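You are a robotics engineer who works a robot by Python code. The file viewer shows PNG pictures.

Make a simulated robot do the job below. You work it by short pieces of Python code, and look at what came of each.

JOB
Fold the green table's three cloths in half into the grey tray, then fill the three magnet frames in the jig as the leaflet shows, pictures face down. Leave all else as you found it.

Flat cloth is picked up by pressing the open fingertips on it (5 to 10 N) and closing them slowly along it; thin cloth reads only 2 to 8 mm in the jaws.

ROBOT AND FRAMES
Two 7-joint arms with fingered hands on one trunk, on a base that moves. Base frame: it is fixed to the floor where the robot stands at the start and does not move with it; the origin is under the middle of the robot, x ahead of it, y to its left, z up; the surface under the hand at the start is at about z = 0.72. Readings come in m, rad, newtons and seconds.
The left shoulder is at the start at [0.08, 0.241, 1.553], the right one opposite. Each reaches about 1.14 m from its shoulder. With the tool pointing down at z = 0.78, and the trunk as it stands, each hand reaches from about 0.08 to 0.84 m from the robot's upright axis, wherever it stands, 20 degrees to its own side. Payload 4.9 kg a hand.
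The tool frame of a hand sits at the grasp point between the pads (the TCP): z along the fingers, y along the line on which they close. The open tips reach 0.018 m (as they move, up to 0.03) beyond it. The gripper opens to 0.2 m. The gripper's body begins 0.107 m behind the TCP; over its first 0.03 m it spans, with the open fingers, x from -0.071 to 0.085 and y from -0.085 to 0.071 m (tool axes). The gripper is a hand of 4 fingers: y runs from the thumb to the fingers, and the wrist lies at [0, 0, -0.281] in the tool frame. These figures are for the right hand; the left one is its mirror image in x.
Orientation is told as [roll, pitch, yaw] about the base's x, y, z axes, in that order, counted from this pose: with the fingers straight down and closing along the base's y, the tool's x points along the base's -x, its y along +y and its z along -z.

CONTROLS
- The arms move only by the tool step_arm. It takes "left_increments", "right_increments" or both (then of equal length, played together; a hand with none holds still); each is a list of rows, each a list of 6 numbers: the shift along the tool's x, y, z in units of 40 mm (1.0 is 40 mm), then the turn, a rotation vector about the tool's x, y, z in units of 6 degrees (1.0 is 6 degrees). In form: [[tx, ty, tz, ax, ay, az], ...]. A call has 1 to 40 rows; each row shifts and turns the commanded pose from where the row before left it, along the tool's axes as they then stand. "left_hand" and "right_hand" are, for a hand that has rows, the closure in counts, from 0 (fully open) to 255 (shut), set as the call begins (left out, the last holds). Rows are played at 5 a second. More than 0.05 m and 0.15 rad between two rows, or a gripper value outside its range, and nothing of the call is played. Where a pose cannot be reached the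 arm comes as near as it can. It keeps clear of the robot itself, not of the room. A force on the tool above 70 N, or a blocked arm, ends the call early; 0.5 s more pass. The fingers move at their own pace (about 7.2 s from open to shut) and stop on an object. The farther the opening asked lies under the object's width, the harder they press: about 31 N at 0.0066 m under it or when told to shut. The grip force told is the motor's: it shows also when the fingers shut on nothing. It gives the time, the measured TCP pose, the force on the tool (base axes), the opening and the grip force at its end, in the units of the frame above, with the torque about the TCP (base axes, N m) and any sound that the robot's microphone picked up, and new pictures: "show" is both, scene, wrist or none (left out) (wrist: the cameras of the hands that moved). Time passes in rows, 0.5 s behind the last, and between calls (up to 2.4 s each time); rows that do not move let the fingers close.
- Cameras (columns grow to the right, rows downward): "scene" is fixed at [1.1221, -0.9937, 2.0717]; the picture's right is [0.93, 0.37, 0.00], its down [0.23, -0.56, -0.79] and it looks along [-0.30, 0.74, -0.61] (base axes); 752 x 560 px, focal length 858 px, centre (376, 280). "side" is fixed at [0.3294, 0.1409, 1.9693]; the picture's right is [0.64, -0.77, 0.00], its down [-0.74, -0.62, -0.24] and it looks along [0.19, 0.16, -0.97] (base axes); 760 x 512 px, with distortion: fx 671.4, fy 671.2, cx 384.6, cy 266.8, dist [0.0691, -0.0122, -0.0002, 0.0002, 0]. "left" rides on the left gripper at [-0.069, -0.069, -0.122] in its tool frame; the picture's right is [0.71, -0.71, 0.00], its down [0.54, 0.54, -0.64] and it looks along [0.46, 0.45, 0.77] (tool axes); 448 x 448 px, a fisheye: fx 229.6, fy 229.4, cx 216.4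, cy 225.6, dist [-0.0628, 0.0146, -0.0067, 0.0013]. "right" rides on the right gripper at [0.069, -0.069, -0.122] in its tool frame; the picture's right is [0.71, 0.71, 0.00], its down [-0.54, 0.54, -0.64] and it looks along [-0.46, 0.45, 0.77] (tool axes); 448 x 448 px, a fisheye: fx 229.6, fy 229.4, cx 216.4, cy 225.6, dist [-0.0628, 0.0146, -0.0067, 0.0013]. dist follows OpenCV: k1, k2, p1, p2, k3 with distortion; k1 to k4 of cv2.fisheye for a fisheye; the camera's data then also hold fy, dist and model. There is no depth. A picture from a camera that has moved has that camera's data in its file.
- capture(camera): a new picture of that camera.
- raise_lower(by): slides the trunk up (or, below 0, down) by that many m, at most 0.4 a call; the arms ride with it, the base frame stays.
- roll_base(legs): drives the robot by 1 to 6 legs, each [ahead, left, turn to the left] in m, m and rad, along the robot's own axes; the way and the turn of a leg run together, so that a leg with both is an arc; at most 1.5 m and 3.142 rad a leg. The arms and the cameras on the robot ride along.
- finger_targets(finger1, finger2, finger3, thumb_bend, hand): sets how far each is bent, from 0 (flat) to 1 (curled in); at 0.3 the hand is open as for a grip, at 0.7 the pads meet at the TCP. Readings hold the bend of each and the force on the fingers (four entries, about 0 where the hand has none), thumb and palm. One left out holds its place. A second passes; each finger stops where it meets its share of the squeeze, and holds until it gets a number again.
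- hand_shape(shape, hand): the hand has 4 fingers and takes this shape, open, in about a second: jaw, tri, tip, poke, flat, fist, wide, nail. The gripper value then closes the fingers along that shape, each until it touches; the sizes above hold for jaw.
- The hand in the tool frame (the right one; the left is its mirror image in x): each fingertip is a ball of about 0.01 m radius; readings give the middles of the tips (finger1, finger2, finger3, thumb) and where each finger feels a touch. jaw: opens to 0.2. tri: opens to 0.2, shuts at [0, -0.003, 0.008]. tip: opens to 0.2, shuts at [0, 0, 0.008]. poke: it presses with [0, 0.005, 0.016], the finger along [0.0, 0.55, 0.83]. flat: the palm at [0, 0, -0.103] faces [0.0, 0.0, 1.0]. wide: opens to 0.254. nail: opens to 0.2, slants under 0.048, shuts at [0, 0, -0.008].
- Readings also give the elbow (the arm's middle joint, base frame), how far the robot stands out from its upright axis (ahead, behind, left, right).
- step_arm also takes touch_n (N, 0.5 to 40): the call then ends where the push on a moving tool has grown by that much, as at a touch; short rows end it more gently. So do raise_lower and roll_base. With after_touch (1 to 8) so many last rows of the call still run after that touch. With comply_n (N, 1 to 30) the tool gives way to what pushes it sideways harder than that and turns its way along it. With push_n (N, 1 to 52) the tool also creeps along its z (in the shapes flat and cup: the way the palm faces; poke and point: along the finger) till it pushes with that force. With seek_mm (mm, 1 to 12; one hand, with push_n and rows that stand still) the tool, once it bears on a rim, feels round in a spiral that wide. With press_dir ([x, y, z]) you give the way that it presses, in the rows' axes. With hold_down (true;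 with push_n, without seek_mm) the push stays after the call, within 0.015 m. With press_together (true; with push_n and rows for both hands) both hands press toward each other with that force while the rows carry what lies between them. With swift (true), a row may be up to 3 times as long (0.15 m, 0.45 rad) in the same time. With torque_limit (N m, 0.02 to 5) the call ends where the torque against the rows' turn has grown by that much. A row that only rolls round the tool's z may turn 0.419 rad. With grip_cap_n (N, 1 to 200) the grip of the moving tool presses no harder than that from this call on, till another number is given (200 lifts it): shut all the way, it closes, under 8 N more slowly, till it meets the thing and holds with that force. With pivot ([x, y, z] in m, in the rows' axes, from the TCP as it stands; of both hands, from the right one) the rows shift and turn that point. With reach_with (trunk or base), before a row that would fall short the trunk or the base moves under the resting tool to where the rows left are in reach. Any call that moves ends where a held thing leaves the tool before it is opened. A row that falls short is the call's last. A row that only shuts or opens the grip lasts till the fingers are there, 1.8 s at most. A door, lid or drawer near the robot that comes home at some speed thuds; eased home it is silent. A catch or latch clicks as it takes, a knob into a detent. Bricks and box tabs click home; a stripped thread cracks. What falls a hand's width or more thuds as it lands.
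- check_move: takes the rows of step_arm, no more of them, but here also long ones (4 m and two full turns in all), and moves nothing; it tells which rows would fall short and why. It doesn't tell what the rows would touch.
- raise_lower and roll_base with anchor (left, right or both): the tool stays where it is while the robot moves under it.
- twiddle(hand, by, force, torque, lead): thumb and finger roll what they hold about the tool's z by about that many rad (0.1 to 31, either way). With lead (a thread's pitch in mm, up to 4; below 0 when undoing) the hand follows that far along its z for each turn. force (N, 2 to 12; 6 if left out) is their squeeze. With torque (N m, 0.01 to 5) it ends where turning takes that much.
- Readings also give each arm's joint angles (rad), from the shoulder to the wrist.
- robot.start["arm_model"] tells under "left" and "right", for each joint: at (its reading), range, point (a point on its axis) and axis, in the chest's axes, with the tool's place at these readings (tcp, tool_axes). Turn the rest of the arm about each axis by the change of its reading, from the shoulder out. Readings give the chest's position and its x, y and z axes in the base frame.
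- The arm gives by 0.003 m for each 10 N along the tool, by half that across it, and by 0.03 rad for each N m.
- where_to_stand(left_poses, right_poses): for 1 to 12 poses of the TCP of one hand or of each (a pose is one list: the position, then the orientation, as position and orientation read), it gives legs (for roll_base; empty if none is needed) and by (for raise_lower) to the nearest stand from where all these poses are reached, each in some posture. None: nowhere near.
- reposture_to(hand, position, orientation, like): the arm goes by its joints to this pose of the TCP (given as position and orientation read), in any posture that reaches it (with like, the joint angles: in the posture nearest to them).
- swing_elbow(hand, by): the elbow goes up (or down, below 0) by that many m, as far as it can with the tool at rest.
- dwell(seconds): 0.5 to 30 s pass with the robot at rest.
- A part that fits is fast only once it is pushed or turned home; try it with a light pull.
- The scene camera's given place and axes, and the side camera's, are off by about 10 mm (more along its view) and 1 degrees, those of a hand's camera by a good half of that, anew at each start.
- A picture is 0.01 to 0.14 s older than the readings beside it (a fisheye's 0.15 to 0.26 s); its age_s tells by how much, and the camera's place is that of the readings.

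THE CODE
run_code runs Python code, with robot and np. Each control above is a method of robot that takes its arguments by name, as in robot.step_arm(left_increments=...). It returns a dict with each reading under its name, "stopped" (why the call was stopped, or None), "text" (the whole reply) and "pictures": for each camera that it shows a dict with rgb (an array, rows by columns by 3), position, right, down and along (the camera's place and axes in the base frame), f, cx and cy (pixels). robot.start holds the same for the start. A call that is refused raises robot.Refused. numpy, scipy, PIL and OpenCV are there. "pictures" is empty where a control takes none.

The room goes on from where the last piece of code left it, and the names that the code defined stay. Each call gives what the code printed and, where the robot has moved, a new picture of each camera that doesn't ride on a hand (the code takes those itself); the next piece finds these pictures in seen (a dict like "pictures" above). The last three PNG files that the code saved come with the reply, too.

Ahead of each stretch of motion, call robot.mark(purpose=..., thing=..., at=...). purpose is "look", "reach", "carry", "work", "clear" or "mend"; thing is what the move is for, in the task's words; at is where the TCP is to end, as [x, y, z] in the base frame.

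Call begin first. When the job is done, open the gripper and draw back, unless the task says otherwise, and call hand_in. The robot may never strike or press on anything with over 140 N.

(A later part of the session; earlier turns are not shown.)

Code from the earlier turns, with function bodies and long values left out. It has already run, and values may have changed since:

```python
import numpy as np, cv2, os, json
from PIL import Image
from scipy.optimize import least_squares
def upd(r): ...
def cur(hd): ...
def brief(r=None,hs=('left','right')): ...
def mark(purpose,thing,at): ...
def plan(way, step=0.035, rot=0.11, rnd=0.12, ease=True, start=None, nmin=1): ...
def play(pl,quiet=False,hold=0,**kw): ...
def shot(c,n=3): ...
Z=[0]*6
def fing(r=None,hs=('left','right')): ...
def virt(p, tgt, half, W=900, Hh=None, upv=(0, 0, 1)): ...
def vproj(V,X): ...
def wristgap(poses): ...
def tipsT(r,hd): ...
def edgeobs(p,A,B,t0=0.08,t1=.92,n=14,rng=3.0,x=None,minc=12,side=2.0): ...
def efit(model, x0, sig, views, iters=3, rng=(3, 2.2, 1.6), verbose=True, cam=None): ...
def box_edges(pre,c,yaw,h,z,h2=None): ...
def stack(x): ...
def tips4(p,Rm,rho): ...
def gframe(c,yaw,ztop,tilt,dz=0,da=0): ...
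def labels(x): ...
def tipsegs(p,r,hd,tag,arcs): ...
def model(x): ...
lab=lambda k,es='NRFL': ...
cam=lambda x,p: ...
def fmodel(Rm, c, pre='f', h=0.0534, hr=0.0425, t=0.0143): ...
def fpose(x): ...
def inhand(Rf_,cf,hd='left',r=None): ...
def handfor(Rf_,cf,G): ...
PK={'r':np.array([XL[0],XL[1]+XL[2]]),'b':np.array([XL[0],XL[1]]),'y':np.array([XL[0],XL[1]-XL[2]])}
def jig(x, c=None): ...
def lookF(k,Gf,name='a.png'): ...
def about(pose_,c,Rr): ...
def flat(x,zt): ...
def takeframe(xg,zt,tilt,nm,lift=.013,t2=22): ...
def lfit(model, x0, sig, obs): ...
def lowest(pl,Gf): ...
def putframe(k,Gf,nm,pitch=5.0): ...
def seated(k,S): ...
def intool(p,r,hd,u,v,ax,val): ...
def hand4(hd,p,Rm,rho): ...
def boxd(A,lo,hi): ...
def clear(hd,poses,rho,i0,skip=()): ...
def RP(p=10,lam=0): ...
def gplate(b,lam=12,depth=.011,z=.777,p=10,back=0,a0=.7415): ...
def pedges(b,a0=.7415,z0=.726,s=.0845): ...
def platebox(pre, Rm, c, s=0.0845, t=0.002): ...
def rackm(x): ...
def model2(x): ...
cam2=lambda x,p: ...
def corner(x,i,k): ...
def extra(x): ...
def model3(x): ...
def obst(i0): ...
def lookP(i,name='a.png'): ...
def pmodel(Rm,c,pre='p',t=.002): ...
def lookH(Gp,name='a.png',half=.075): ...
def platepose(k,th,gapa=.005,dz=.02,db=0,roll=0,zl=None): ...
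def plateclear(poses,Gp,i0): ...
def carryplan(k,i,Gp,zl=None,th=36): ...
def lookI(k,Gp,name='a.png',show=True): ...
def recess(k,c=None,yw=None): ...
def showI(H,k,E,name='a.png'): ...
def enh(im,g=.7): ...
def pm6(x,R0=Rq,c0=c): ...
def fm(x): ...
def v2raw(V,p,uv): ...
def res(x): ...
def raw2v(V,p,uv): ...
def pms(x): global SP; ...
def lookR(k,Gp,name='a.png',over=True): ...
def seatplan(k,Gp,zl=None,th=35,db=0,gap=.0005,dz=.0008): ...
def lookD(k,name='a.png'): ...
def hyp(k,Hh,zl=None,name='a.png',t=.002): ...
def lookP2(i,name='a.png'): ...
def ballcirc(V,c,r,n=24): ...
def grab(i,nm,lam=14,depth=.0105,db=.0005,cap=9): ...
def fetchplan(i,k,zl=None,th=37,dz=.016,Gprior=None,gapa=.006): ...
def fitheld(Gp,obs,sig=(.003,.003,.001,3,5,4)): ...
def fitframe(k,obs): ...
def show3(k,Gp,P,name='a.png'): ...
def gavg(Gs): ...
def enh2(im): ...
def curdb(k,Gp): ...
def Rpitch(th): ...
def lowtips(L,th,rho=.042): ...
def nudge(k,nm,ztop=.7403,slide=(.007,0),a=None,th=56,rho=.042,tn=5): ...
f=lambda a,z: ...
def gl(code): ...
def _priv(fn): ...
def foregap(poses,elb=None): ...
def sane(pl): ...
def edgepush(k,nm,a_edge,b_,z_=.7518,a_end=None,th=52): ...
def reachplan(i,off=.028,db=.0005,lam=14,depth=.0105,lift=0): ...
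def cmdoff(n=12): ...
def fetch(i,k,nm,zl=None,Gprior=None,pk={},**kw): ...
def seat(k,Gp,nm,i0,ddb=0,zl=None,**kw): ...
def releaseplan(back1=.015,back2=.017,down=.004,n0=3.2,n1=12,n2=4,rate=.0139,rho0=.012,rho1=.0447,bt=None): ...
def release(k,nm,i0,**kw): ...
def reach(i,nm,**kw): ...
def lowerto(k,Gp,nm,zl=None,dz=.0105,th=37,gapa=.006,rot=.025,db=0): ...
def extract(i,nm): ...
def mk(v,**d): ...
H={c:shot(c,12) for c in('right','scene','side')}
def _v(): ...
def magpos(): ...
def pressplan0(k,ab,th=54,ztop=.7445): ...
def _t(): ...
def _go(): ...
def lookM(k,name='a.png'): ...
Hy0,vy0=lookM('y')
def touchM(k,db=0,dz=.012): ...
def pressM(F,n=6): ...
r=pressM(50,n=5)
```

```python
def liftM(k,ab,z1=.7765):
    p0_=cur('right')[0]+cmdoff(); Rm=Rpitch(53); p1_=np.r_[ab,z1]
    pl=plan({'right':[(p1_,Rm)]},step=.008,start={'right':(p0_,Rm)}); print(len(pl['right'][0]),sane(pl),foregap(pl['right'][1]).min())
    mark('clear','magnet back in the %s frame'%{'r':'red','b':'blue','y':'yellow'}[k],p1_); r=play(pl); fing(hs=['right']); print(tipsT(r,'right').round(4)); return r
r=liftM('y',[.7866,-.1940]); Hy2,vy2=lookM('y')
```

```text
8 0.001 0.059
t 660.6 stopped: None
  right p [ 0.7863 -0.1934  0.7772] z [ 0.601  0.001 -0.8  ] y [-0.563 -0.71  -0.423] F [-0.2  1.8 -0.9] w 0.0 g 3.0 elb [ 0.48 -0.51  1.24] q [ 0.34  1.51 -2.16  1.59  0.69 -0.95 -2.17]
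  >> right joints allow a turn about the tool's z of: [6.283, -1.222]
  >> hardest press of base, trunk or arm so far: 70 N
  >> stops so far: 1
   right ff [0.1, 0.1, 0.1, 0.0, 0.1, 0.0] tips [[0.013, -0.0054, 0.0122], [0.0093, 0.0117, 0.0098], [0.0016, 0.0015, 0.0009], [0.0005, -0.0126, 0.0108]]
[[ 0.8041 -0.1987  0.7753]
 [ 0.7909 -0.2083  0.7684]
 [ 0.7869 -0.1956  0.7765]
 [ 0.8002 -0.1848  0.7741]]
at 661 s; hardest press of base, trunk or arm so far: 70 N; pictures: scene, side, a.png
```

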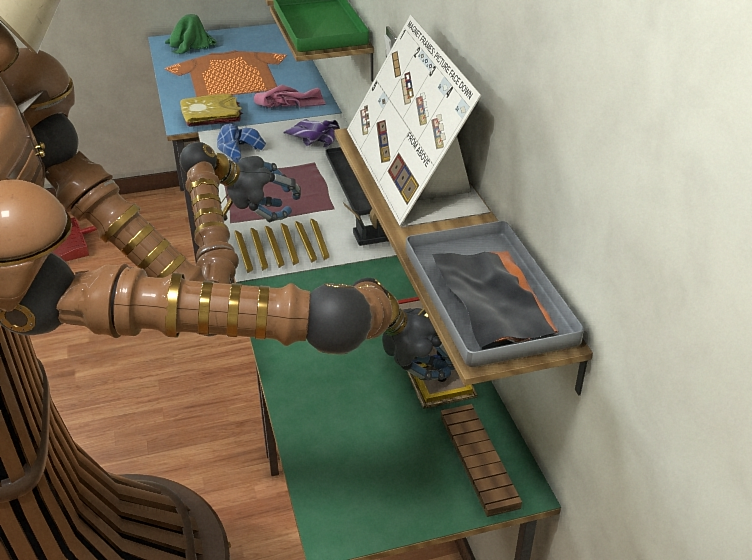

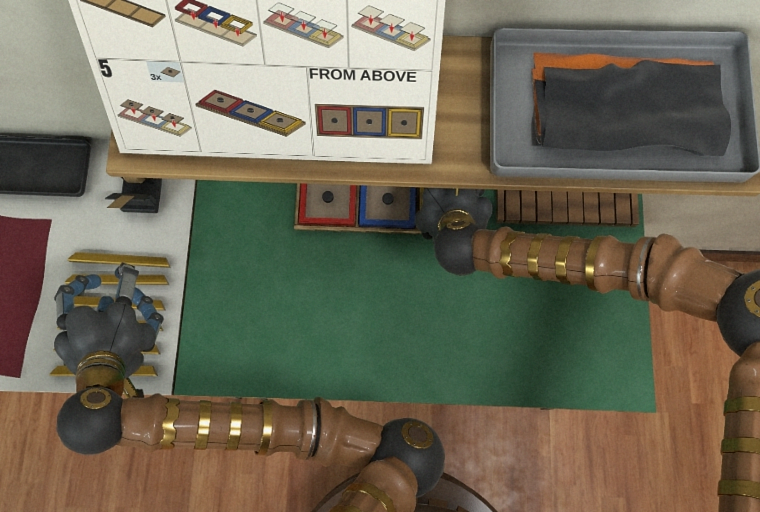

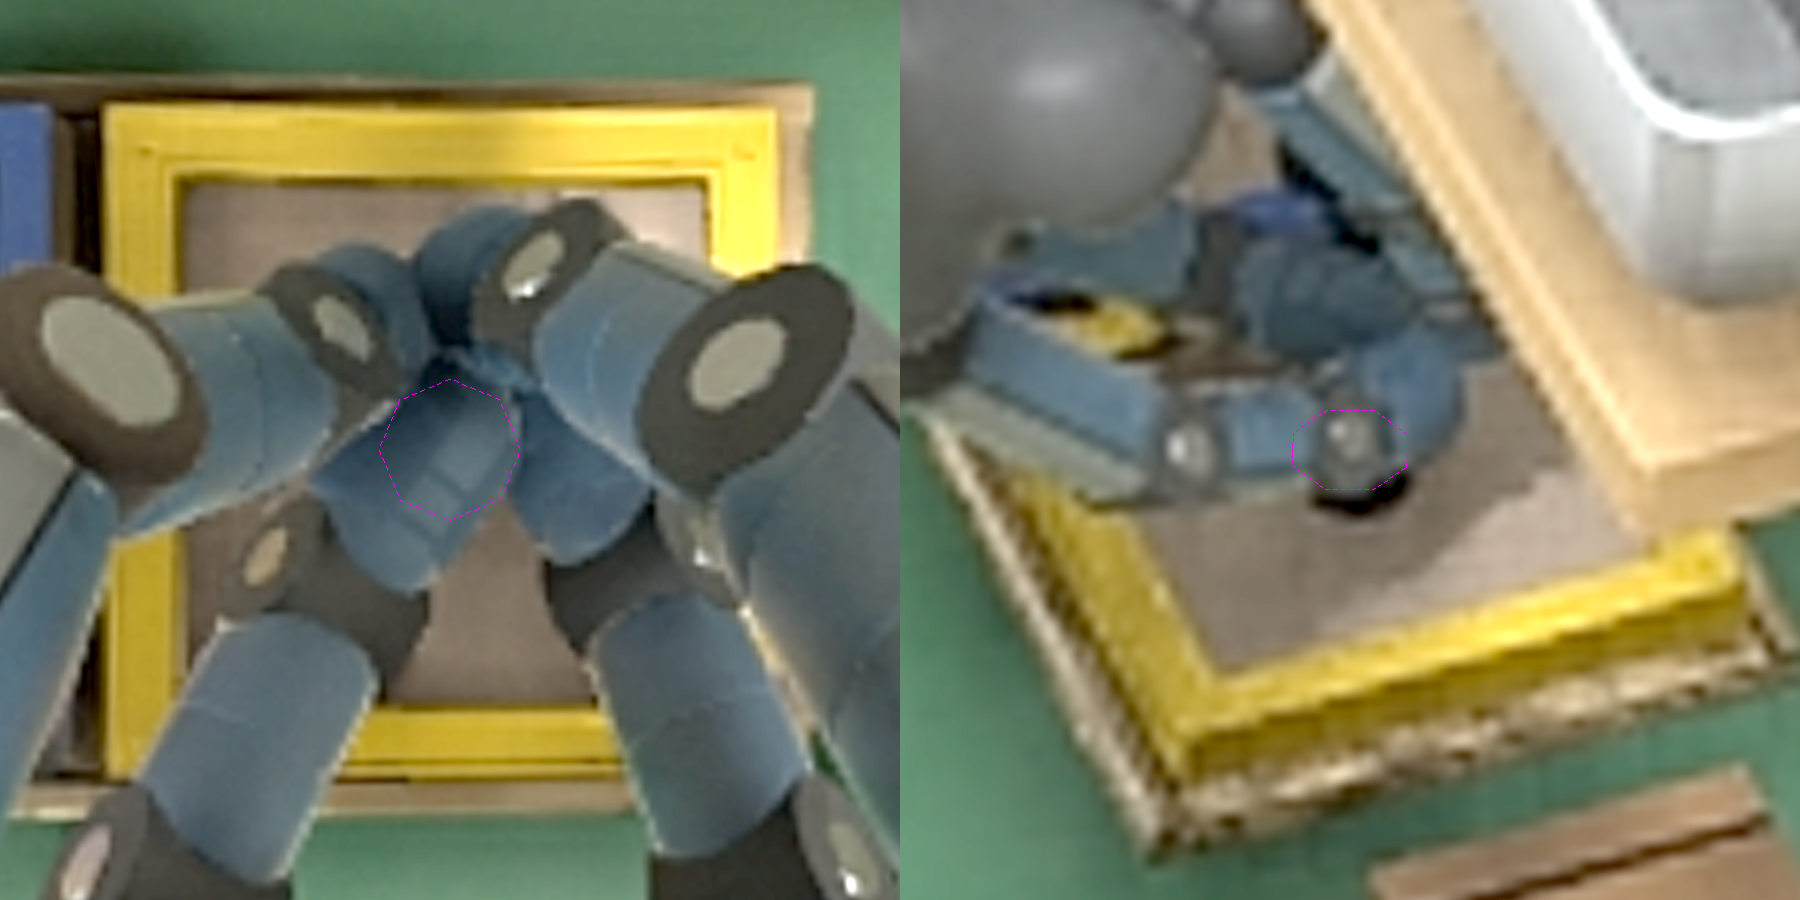

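```python
def _v():
    S2=shot('scene',40); tg=np.r_[PK['y']+[-.005,-.02],.74]
    vs_=[virt(x,tg,.05,600,600) for x in(H['scene'],Hy0['scene'],S2)]
    ims=[v['rgb'].astype(float) for v in vs_]
    top=np.hstack([enh(v['rgb']) for v in vs_])
    d1=np.clip(128+3*(ims[2]-ims[0]*np.median(ims[2][450:])/np.median(ims[0][450:])),0,255).astype(np.uint8); d2=np.clip(128+3*(ims[2]-ims[1]),0,255).astype(np.uint8)
    Image.fromarray(np.vstack([top,np.hstack([d1,d2,np.zeros_like(d1)])])).save('a.png')
    tg=np.r_[PK['y'],.74]
    Image.fromarray(np.hstack([enh(virt(x['right'],tg,.062,900,900,upv=(1,0,0))['rgb']) for x in(Hy0,Hy2)])).save('b.png')
_v()
```

```text
at 661 s; hardest press of base, trunk or arm so far: 70 N; pictures: a.png, b.png
```

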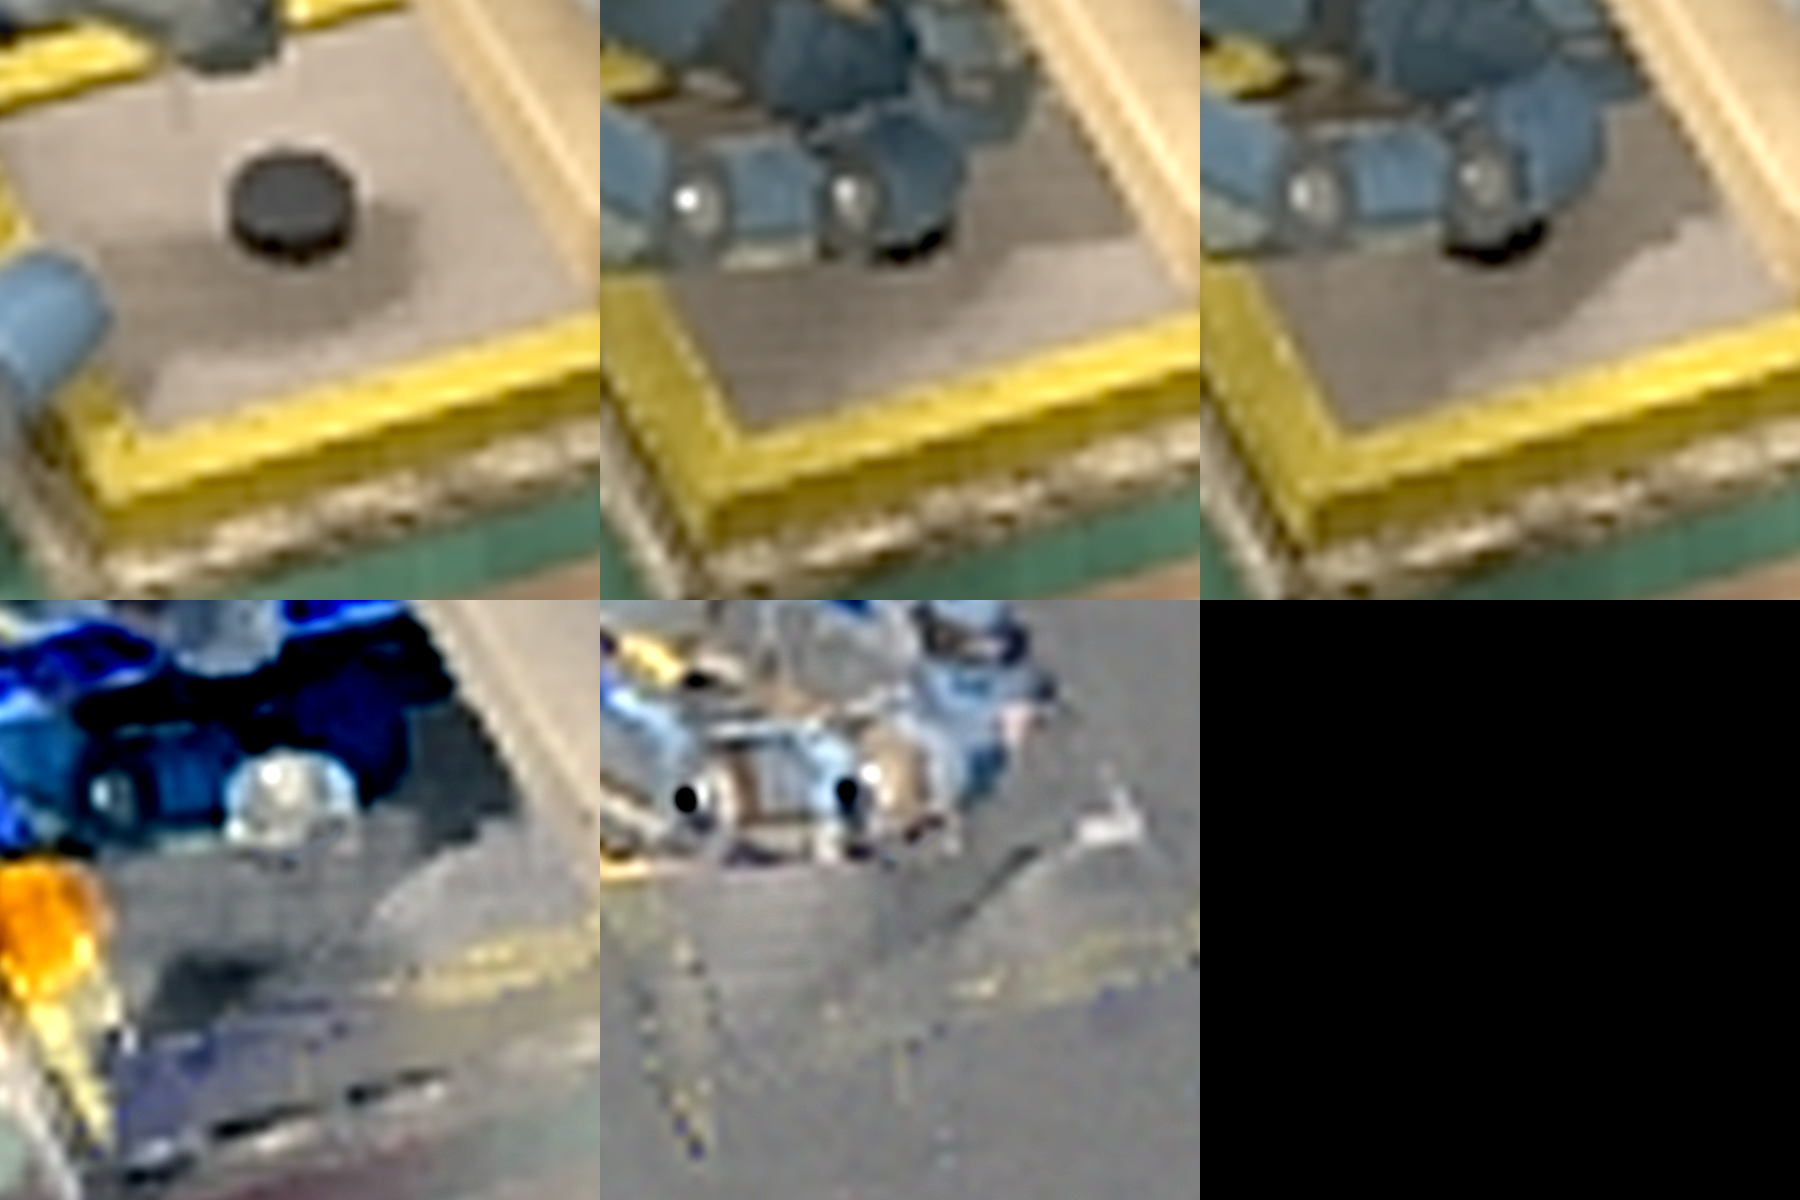

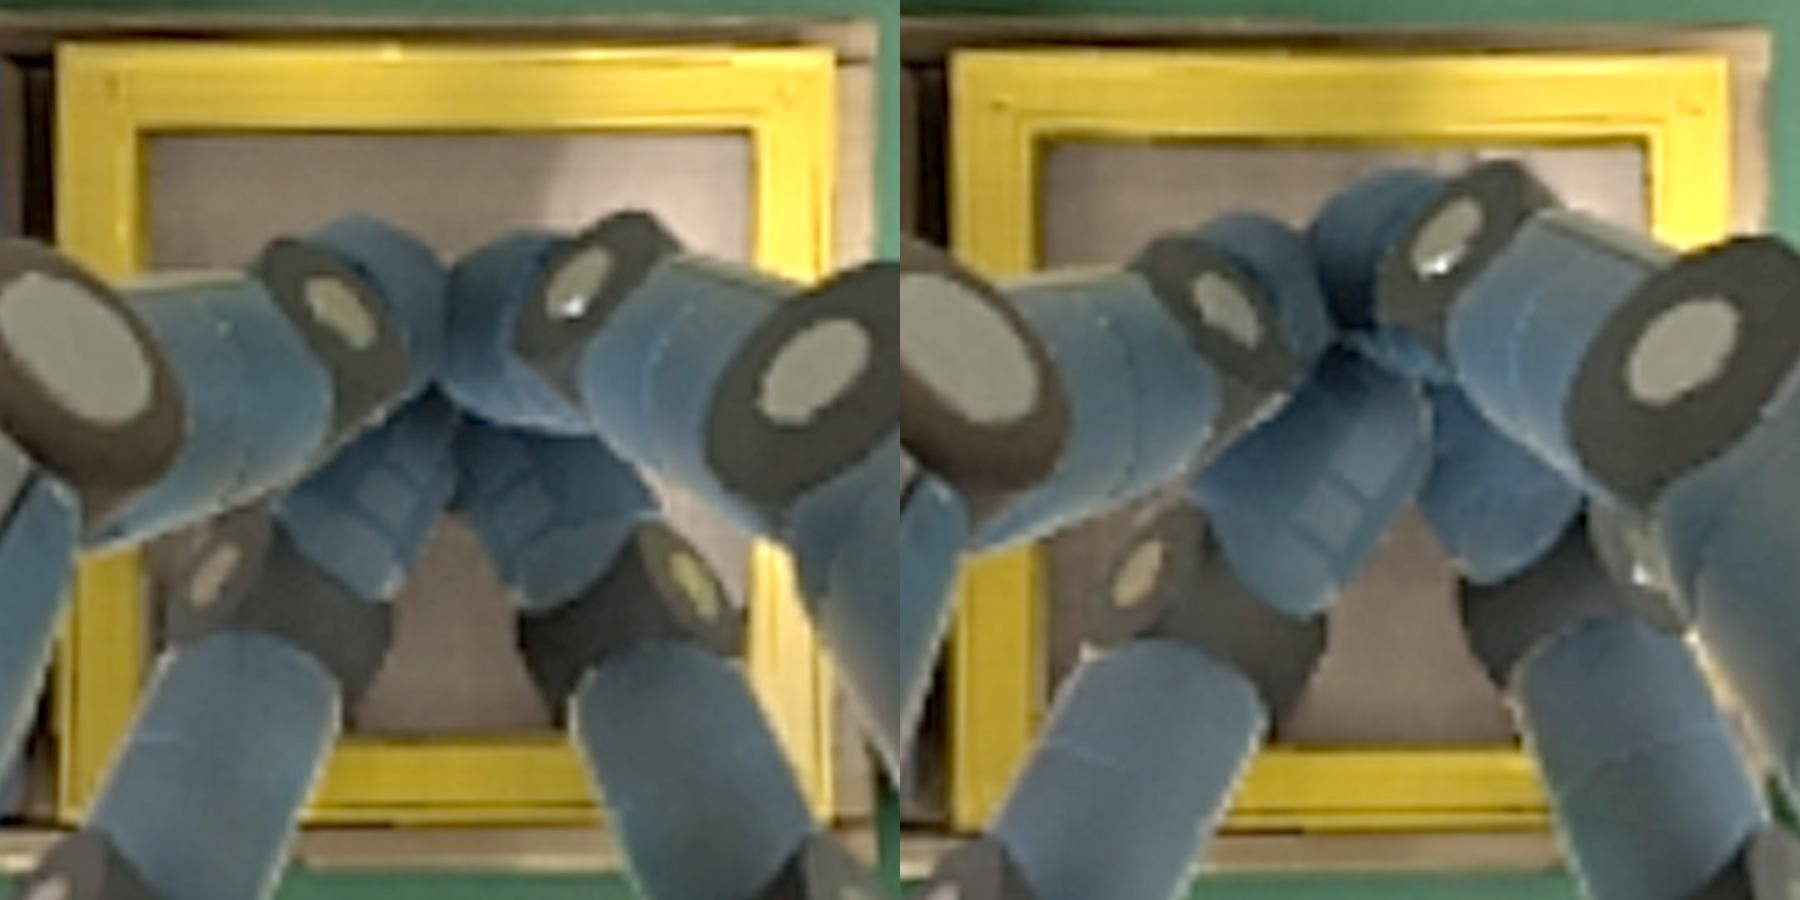

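```python
def _go():
    p0_,R0_=cur('right'); way=[(p0_+[-.02,0,.02],Rpitch(51)),(np.array([.68,-.235,.845]),Rpitch(48)),(np.array([.56,-.30,.90]),Rpitch(48))]
    pl=plan({'right':way},step=[.009,.018,.02],rnd=.2); P_=pl['right'][1]; n=len(P_); rho=np.minimum(.075,.012+.0139*.2*np.arange(1,n+1))
    cl=clear('right',P_,rho,9); print(n,cl,foregap(P_).min(),wristgap(P_).min(),sane(pl)); assert foregap(P_).min()>.04 and min(list(cl.values())+[1])>.008
    pl_,Rl_=cur('left'); print('left tips z when open',hand4('left',pl_,Rl_,.075)[:,2].min())
    mark('clear','filled magnet frames',P_[-1][0])
    r=upd(robot.step_arm(right_increments=pl['right'][0],left_increments=[Z]*n,right_hand=110,left_hand=110)); brief(r,['right','left']); fing(hs=['right','left']); return r
r=_go()
```

```text
18 {'jig': 0.0255, 'frames': 0.0153} 0.057 0.072 0.0012
left tips z when open 0.8742004643154756
t 664.7 stopped: None
  right p [ 0.5596 -0.3013  0.8997] z [ 0.672  0.005 -0.741] y [-0.521 -0.707 -0.478] F [-0.6  2.5 -0.9] w 0.1139 g 0.1 elb [ 0.41 -0.66  1.32] q [ 0.71  1.7  -2.2   2.44  0.4  -1.34 -1.87]
  left p [0.55   0.3492 0.9201] z [ 0.719  0.262 -0.644] y [ 0.67  -0.508  0.542] F [ 2.6 -0.   1.3] w 0.1129 g 0.2 elb [ 0.31 -0.12  0.99] q [-0.81  0.86  1.85  2.39 -0.08 -1.53 -1.86]
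  >> left joints allow a turn about the tool's z of: [1.92, -6.283]
  >> right joints allow a turn about the tool's z of: [6.283, -1.571]
  >> hardest press of base, trunk or arm so far: 70 N
  >> stops so far: 1
   right ff [0.0, 0.0, 0.1, 0.1, 0.0, 0.1] tips [[0.0661, -0.0005, 0.008], [0.0, 0.0666, 0.0082], [-0.0668, 0.0, 0.0073], [0.0, -0.0672, 0.0077]]
   left ff [0.0, 0.0, 0.0, 0.0, 0.0, 0.0] tips [[-0.066, 0.0004, 0.0078], [0.0, 0.0661, 0.0083], [0.0658, -0.0001, 0.0071], [0.0002, -0.0673, 0.0079]]
at 665 s; hardest press of base, trunk or arm so far: 70 N; pictures: scene, side
```

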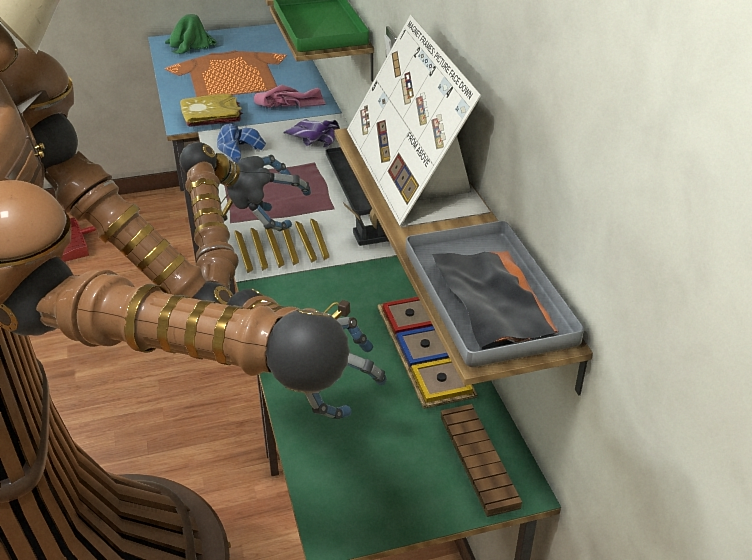

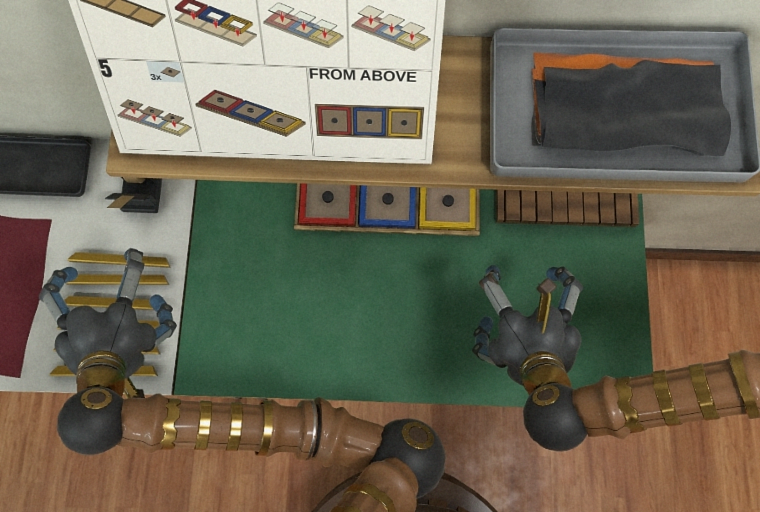

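```python
HF={c:shot(c,40) for c in('scene','side','right')}
def magc(Pc,k):
    tg=np.r_[PK[k],.7425]; v=virt(Pc,tg,.024,360,360,upv=(1,0,0)); g=v['rgb'].astype(float).mean(2); yy,xx=np.mgrid[:360,:360]
    c=np.array([180.,180.])
    for _ in range(4):
        rr=np.hypot(xx-c[0],yy-c[1]); lo=np.median(g[rr<40]); hi=np.percentile(g[(rr>112)&(rr<135)],15); m=(g<lo+.45*(hi-lo))&(rr<115); c=np.array([xx[m].mean(),yy[m].mean()])
    return v,c,m.sum()
def tri(Hh,k):
    ob=[magc(Hh[c],k) for c in('scene','side')]
    s=least_squares(lambda x:np.concatenate([vproj(v,x[None])[0]-c for v,c,_ in ob]),np.r_[PK[k],.7425],x_scale=.001); return s.x.round(5),s.fun.round(1),[o[2] for o in ob]
for k in 'rby': print(k,'final',tri(HF,k))
print('y before',tri(H,'y'))
def _v():
    tg=np.r_[PK['b'],.74]
    A=enh(virt(HF['right'],tg,.2,1800,760,upv=(1,0,0))['rgb']); B=enh(virt(HF['side'],tg+[-.01,0,0],.2,1800,520,upv=(1,0,0))['rgb'])
    Image.fromarray(np.vstack([A,B])).save('a.png')
    C=enh(virt(HF['scene'],tg,.16,1200,1200)['rgb']); Image.fromarray(C).save('b.png')
    D=Image.fromarray(np.clip(HF['side']['rgb'][15:195,480:760],0,255).astype(np.uint8)).resize((1400,900),Image.LANCZOS)
    E=Image.fromarray(np.clip(HF['scene']['rgb'][210:390,390:600],0,255).astype(np.uint8)).resize((1050,900),Image.LANCZOS)
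    Image.fromarray(np.hstack([np.array(D),np.array(E)])).resize((1960,720),Image.LANCZOS).save('c.png')
_v()
```

```text
r final (array([0.7849, 0.0373, 0.7419]), array([-0.1, -0.5,  0. ,  0.5]), [np.int64(18669), np.int64(22745)])
b final (array([ 0.7853, -0.0788,  0.7418]), array([ 0.2,  0.7,  0. , -0.8]), [np.int64(19897), np.int64(22570)])
y final (array([ 0.7851, -0.1951,  0.7413]), array([ 0.3,  1.2,  0.1, -1.2]), [np.int64(19881), np.int64(22702)])
y before (array([ 0.7852, -0.197 ,  0.7425]), array([ 0.2,  1. ,  0.1, -1. ]), [np.int64(19672), np.int64(19979)])
at 665 s; hardest press of base, trunk or arm so far: 70 N; pictures: a.png, b.png, c.png
```

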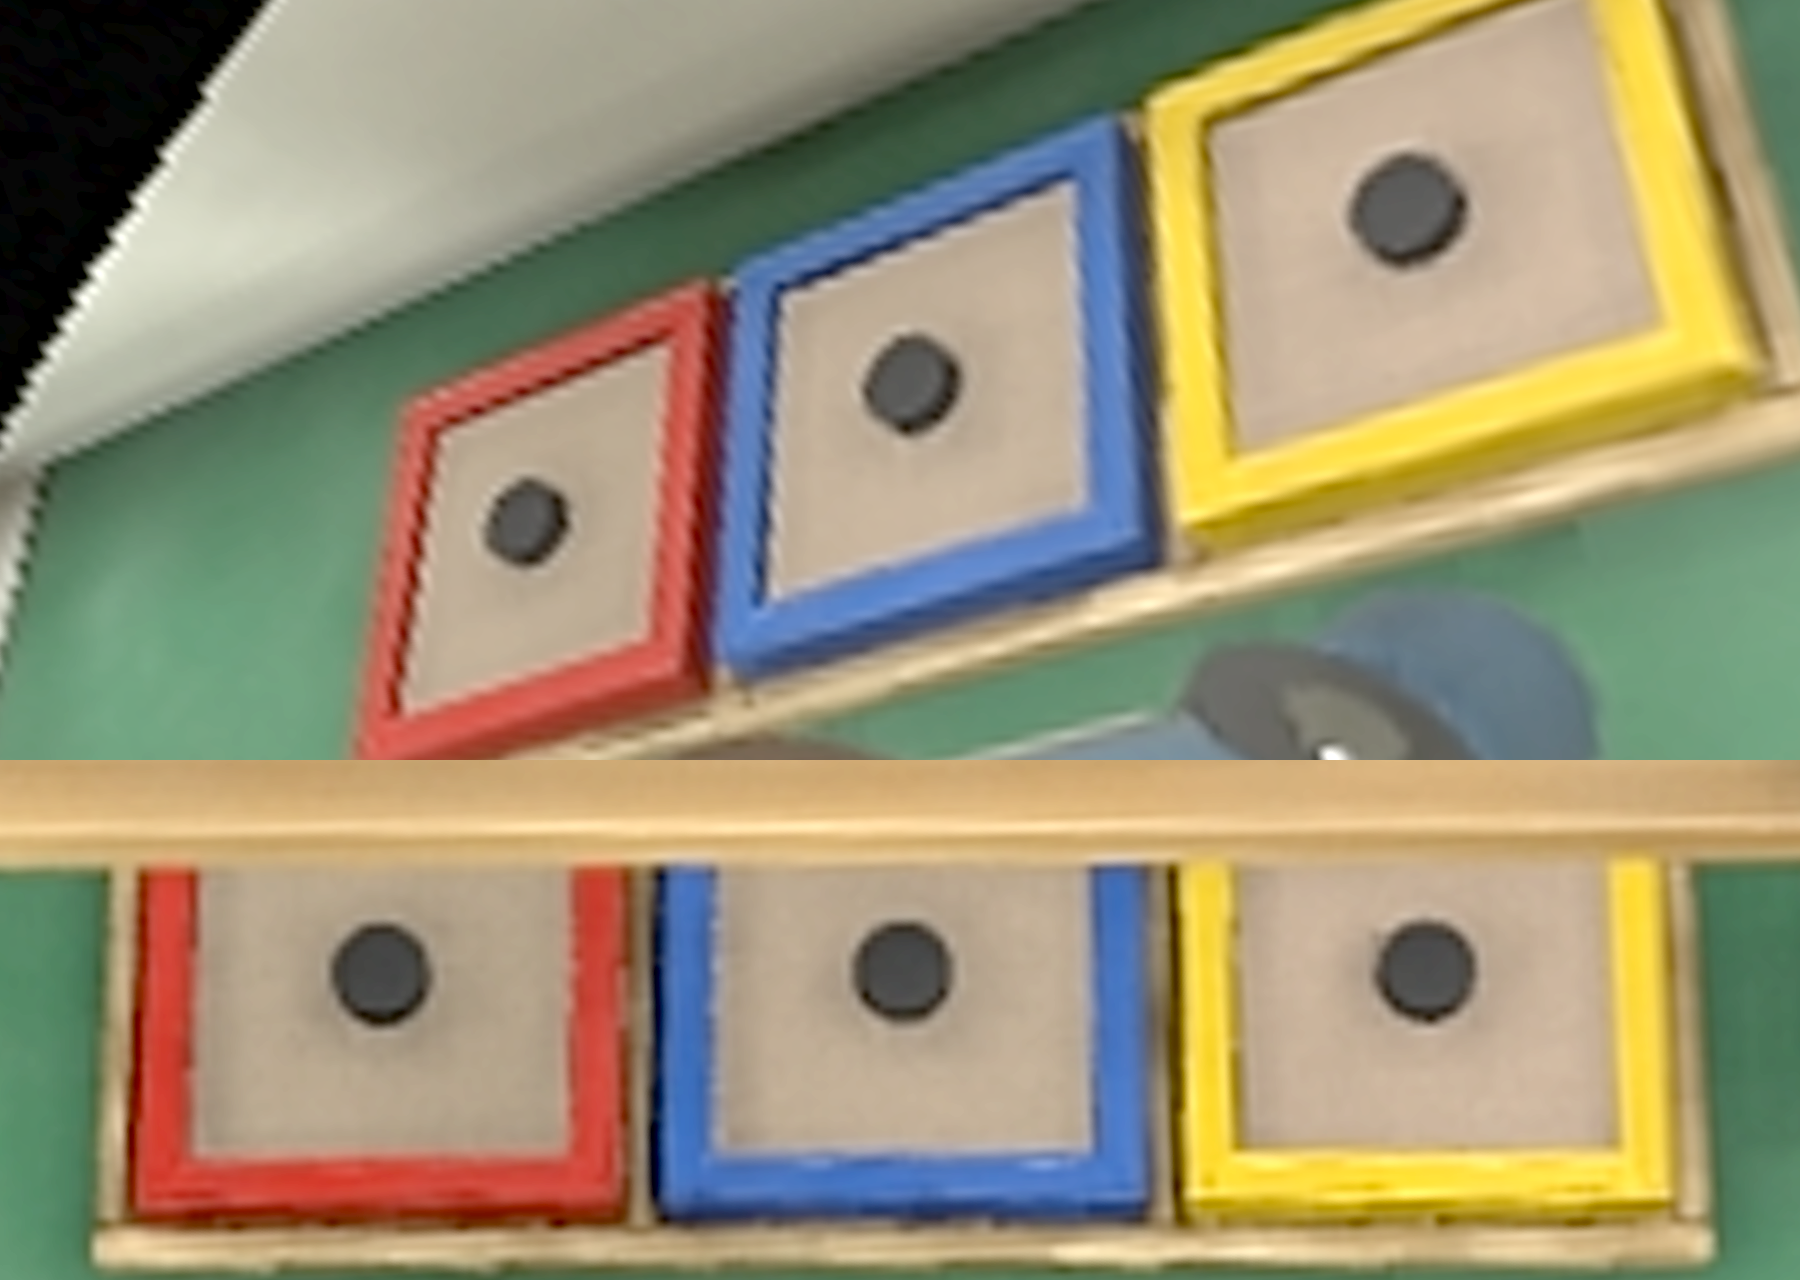

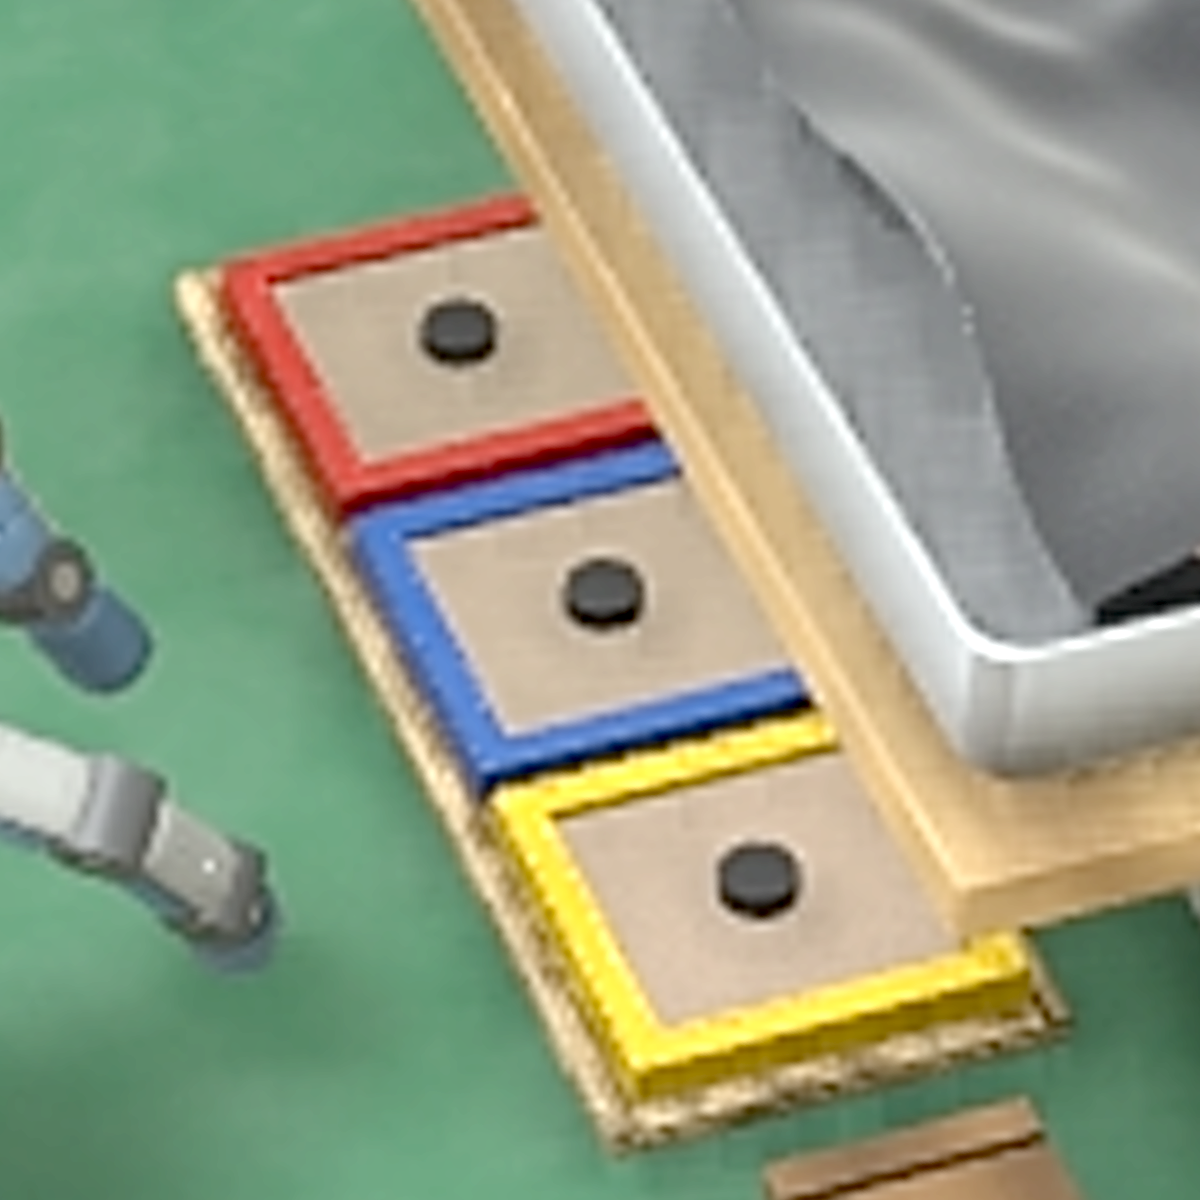

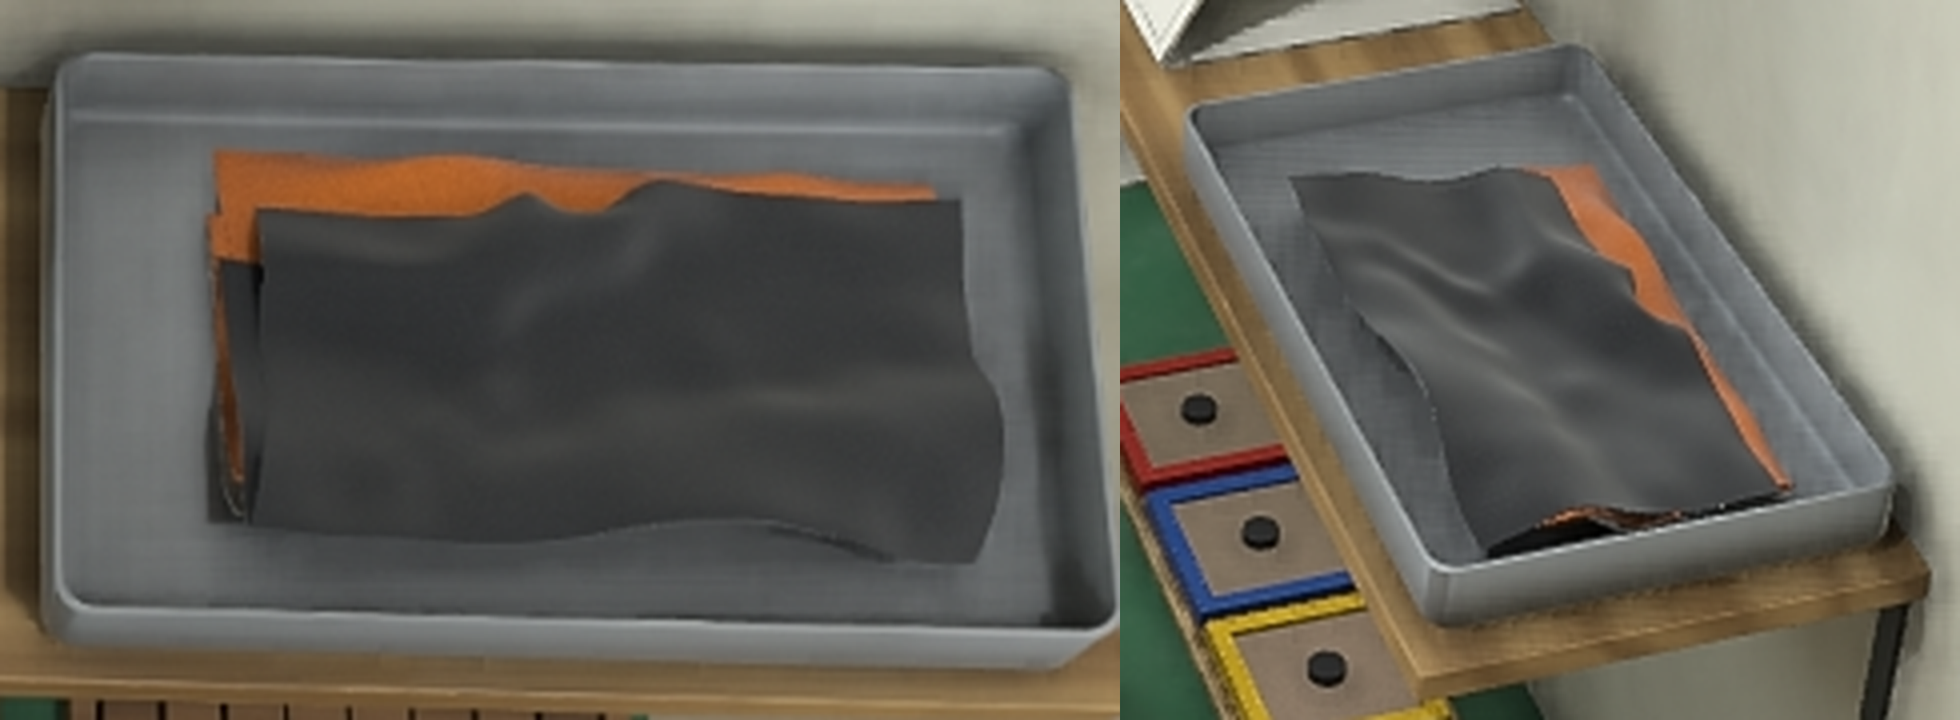

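```python
def _v():
    rows=[]
    for c in('scene','side'):
        a,ca,na=magc(H[c],'y'); b,cb,nb=magc(HF[c],'y'); print(c,ca.round(1),cb.round(1),na,nb)
        tg=np.r_[PK['y'],.7425]; A=virt(H[c],tg,.024,500,500,upv=(1,0,0))['rgb']; B=virt(HF[c],tg,.024,500,500,upv=(1,0,0))['rgb']
        ga,gb=A.astype(float).mean(2),B.astype(float).mean(2); ga*=np.median(gb[200:300,200:300])/np.median(ga[200:300,200:300])
        rows.append(np.hstack([enh(A),enh(B),np.repeat(np.clip(128+3*(gb-ga),0,255).astype(np.uint8)[...,None],3,2)]))
        print(' px per mm up', ((vproj(a,(tg+[0,0,.001])[None])-vproj(a,tg[None]))[0]).round(2),' per mm b',((vproj(a,(tg+[0,.001,0])[None])-vproj(a,tg[None]))[0]).round(2),' per mm a',((vproj(a,(tg+[.001,0,0])[None])-vproj(a,tg[None]))[0]).round(2))
    Image.fromarray(np.vstack(rows)).save('a.png')
_v()
```

```text
scene [192.6 171.3] [187.9 175.8] 19672 19881
 px per mm up [-5.22 -1.43]  per mm b [-5.39  1.38]  per mm a [ 0.   -7.23]
side [197.4 177.1] [182.3 180.1] 19979 22702
 px per mm up [ 0.61 -2.49]  per mm b [-7.48 -0.2 ]  per mm a [ 0.   -7.07]
at 665 s; hardest press of base, trunk or arm so far: 70 N; pictures: a.png
```

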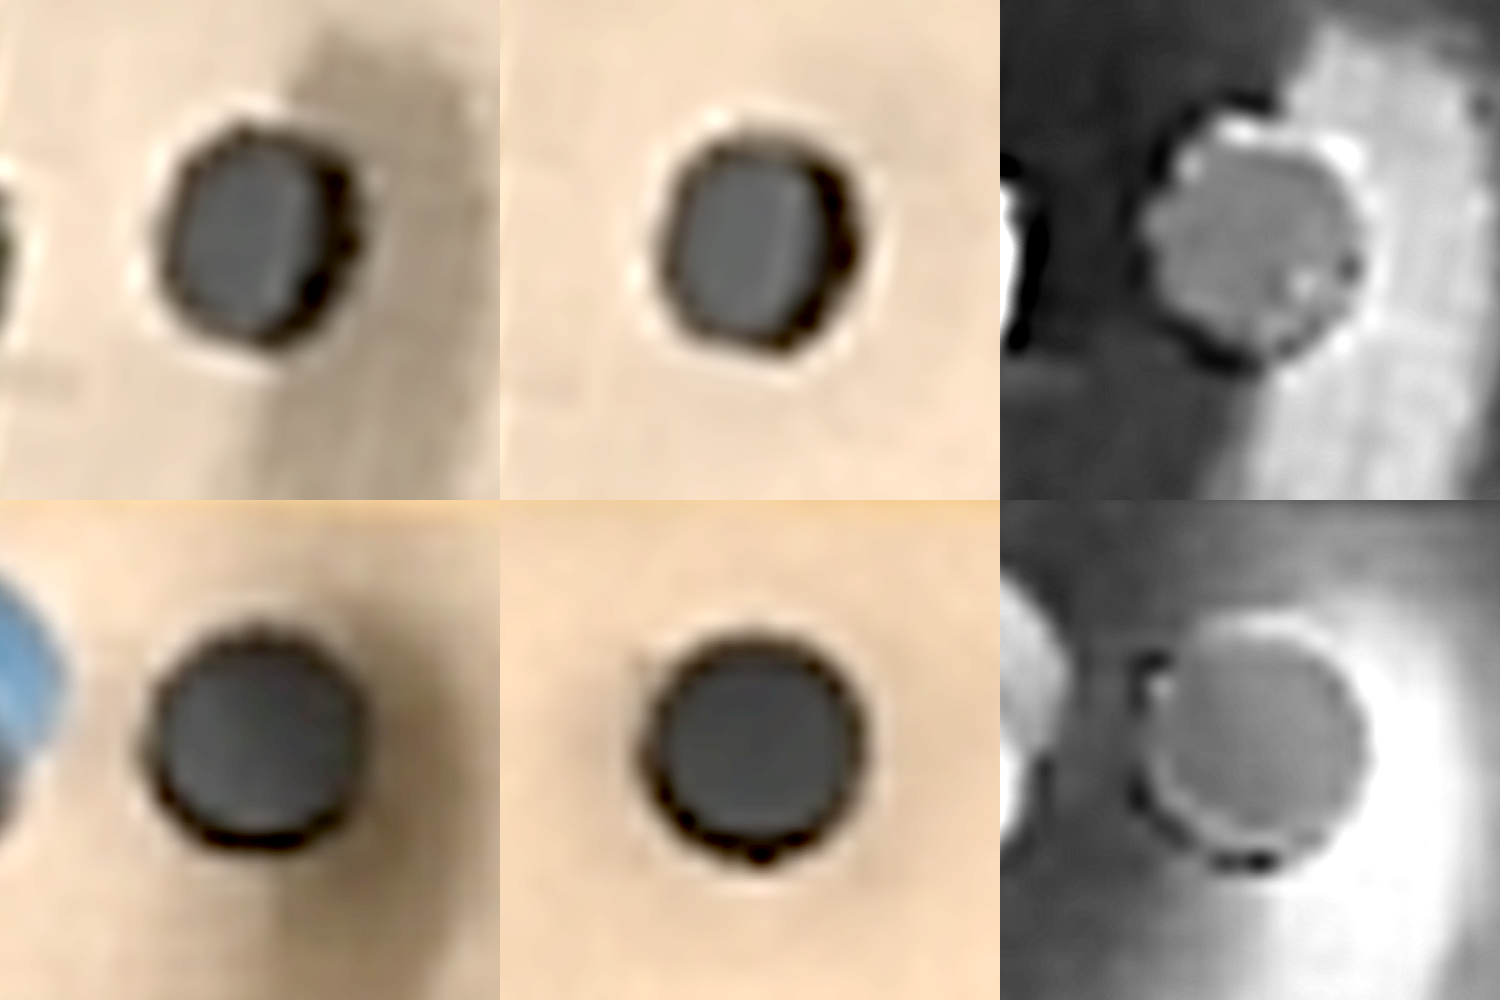

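```python
from scipy import ndimage as _ndi
def magc2(Pc,k):
    tg=np.r_[PK[k],.7425]; v=virt(Pc,tg,.024,360,360,upv=(1,0,0)); g=_ndi.gaussian_filter(v['rgb'].astype(float).mean(2),2)
    c=np.array([182.,178.]); T=np.linspace(0,2*np.pi,72,endpoint=False); rs=np.arange(50,112,.5)
    for _ in range(4):
        E=[]
        for t_ in T:
            d=np.array([np.cos(t_),np.sin(t_)]); pr=_ndi.map_coordinates(g,[c[1]+rs*d[1],c[0]+rs*d[0]],order=1); gr=np.maximum(0,np.gradient(pr)); j=gr.argmax(); w=np.maximum(0,gr-.5*gr[j])*(abs(rs-rs[j])<15)
            E.append(c+d*(w@rs/w.sum()))
        E=np.array(E); c=c+2*(E.mean(0)-c)*.9
    return v,c,np.linalg.norm(E-c,axis=1).mean()
def tri2(Hh,k):
    ob=[magc2(Hh[c],k) for c in('scene','side')]
    s=least_squares(lambda x:np.concatenate([vproj(v,x[None])[0]-c for v,c,_ in ob]),np.r_[PK[k],.7425],x_scale=.001); return (s.x*1000).round(2),s.fun.round(1),[round(o[2],1) for o in ob]
for k in 'rby': print(k,'final ',tri2(HF,k))
print('y before',tri2(H,'y'))
for k in 'rb': print(k,'Hy2   ',tri2({'scene':HF['scene'],'side':Hy2['side']},k))
```

```text
r final  (array([784.78,  37.29, 742.36]), array([-0.3, -1.1,  0. ,  1.1]), [np.float64(76.7), np.float64(85.0)])
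b final  (array([785.23, -78.84, 742.24]), array([ 0.2,  0.7,  0. , -0.7]), [np.float64(79.3), np.float64(84.9)])
y final  (array([ 785.05, -195.15,  741.72]), array([ 0.3,  1.2,  0.1, -1.2]), [np.float64(79.5), np.float64(84.8)])
y before (array([ 785.63, -195.38,  741.95]), array([ 0.2,  0.7,  0. , -0.7]), [np.float64(80.0), np.float64(85.1)])
r Hy2    (array([784.78,  37.29, 742.36]), array([-0.3, -1.1,  0. ,  1.1]), [np.float64(76.7), np.float64(85.0)])
b Hy2    (array([785.16, -78.96, 742.35]), array([ 0.2,  0.8,  0. , -0.8]), [np.float64(79.3), np.float64(85.4)])
at 665 s; hardest press of base, trunk or arm so far: 70 N; pictures: none, as the robot has not moved
```

```python
def _v():
    S=robot.start['pictures']; print(list(S))
    for c,fn in(('scene','a.png'),('side','b.png')):
        A=np.array(S[c]['rgb']).astype(np.uint8); B=np.clip(HF[c]['rgb'],0,255).astype(np.uint8)
        im=np.hstack([A,B]); Image.fromarray(im).resize((int(im.shape[1]*1.3),int(im.shape[0]*1.3)),Image.LANCZOS).save(fn)
_v()
```

```text
['scene', 'right', 'left', 'side']
at 665 s; hardest press of base, trunk or arm so far: 70 N; pictures: a.png, b.png
```

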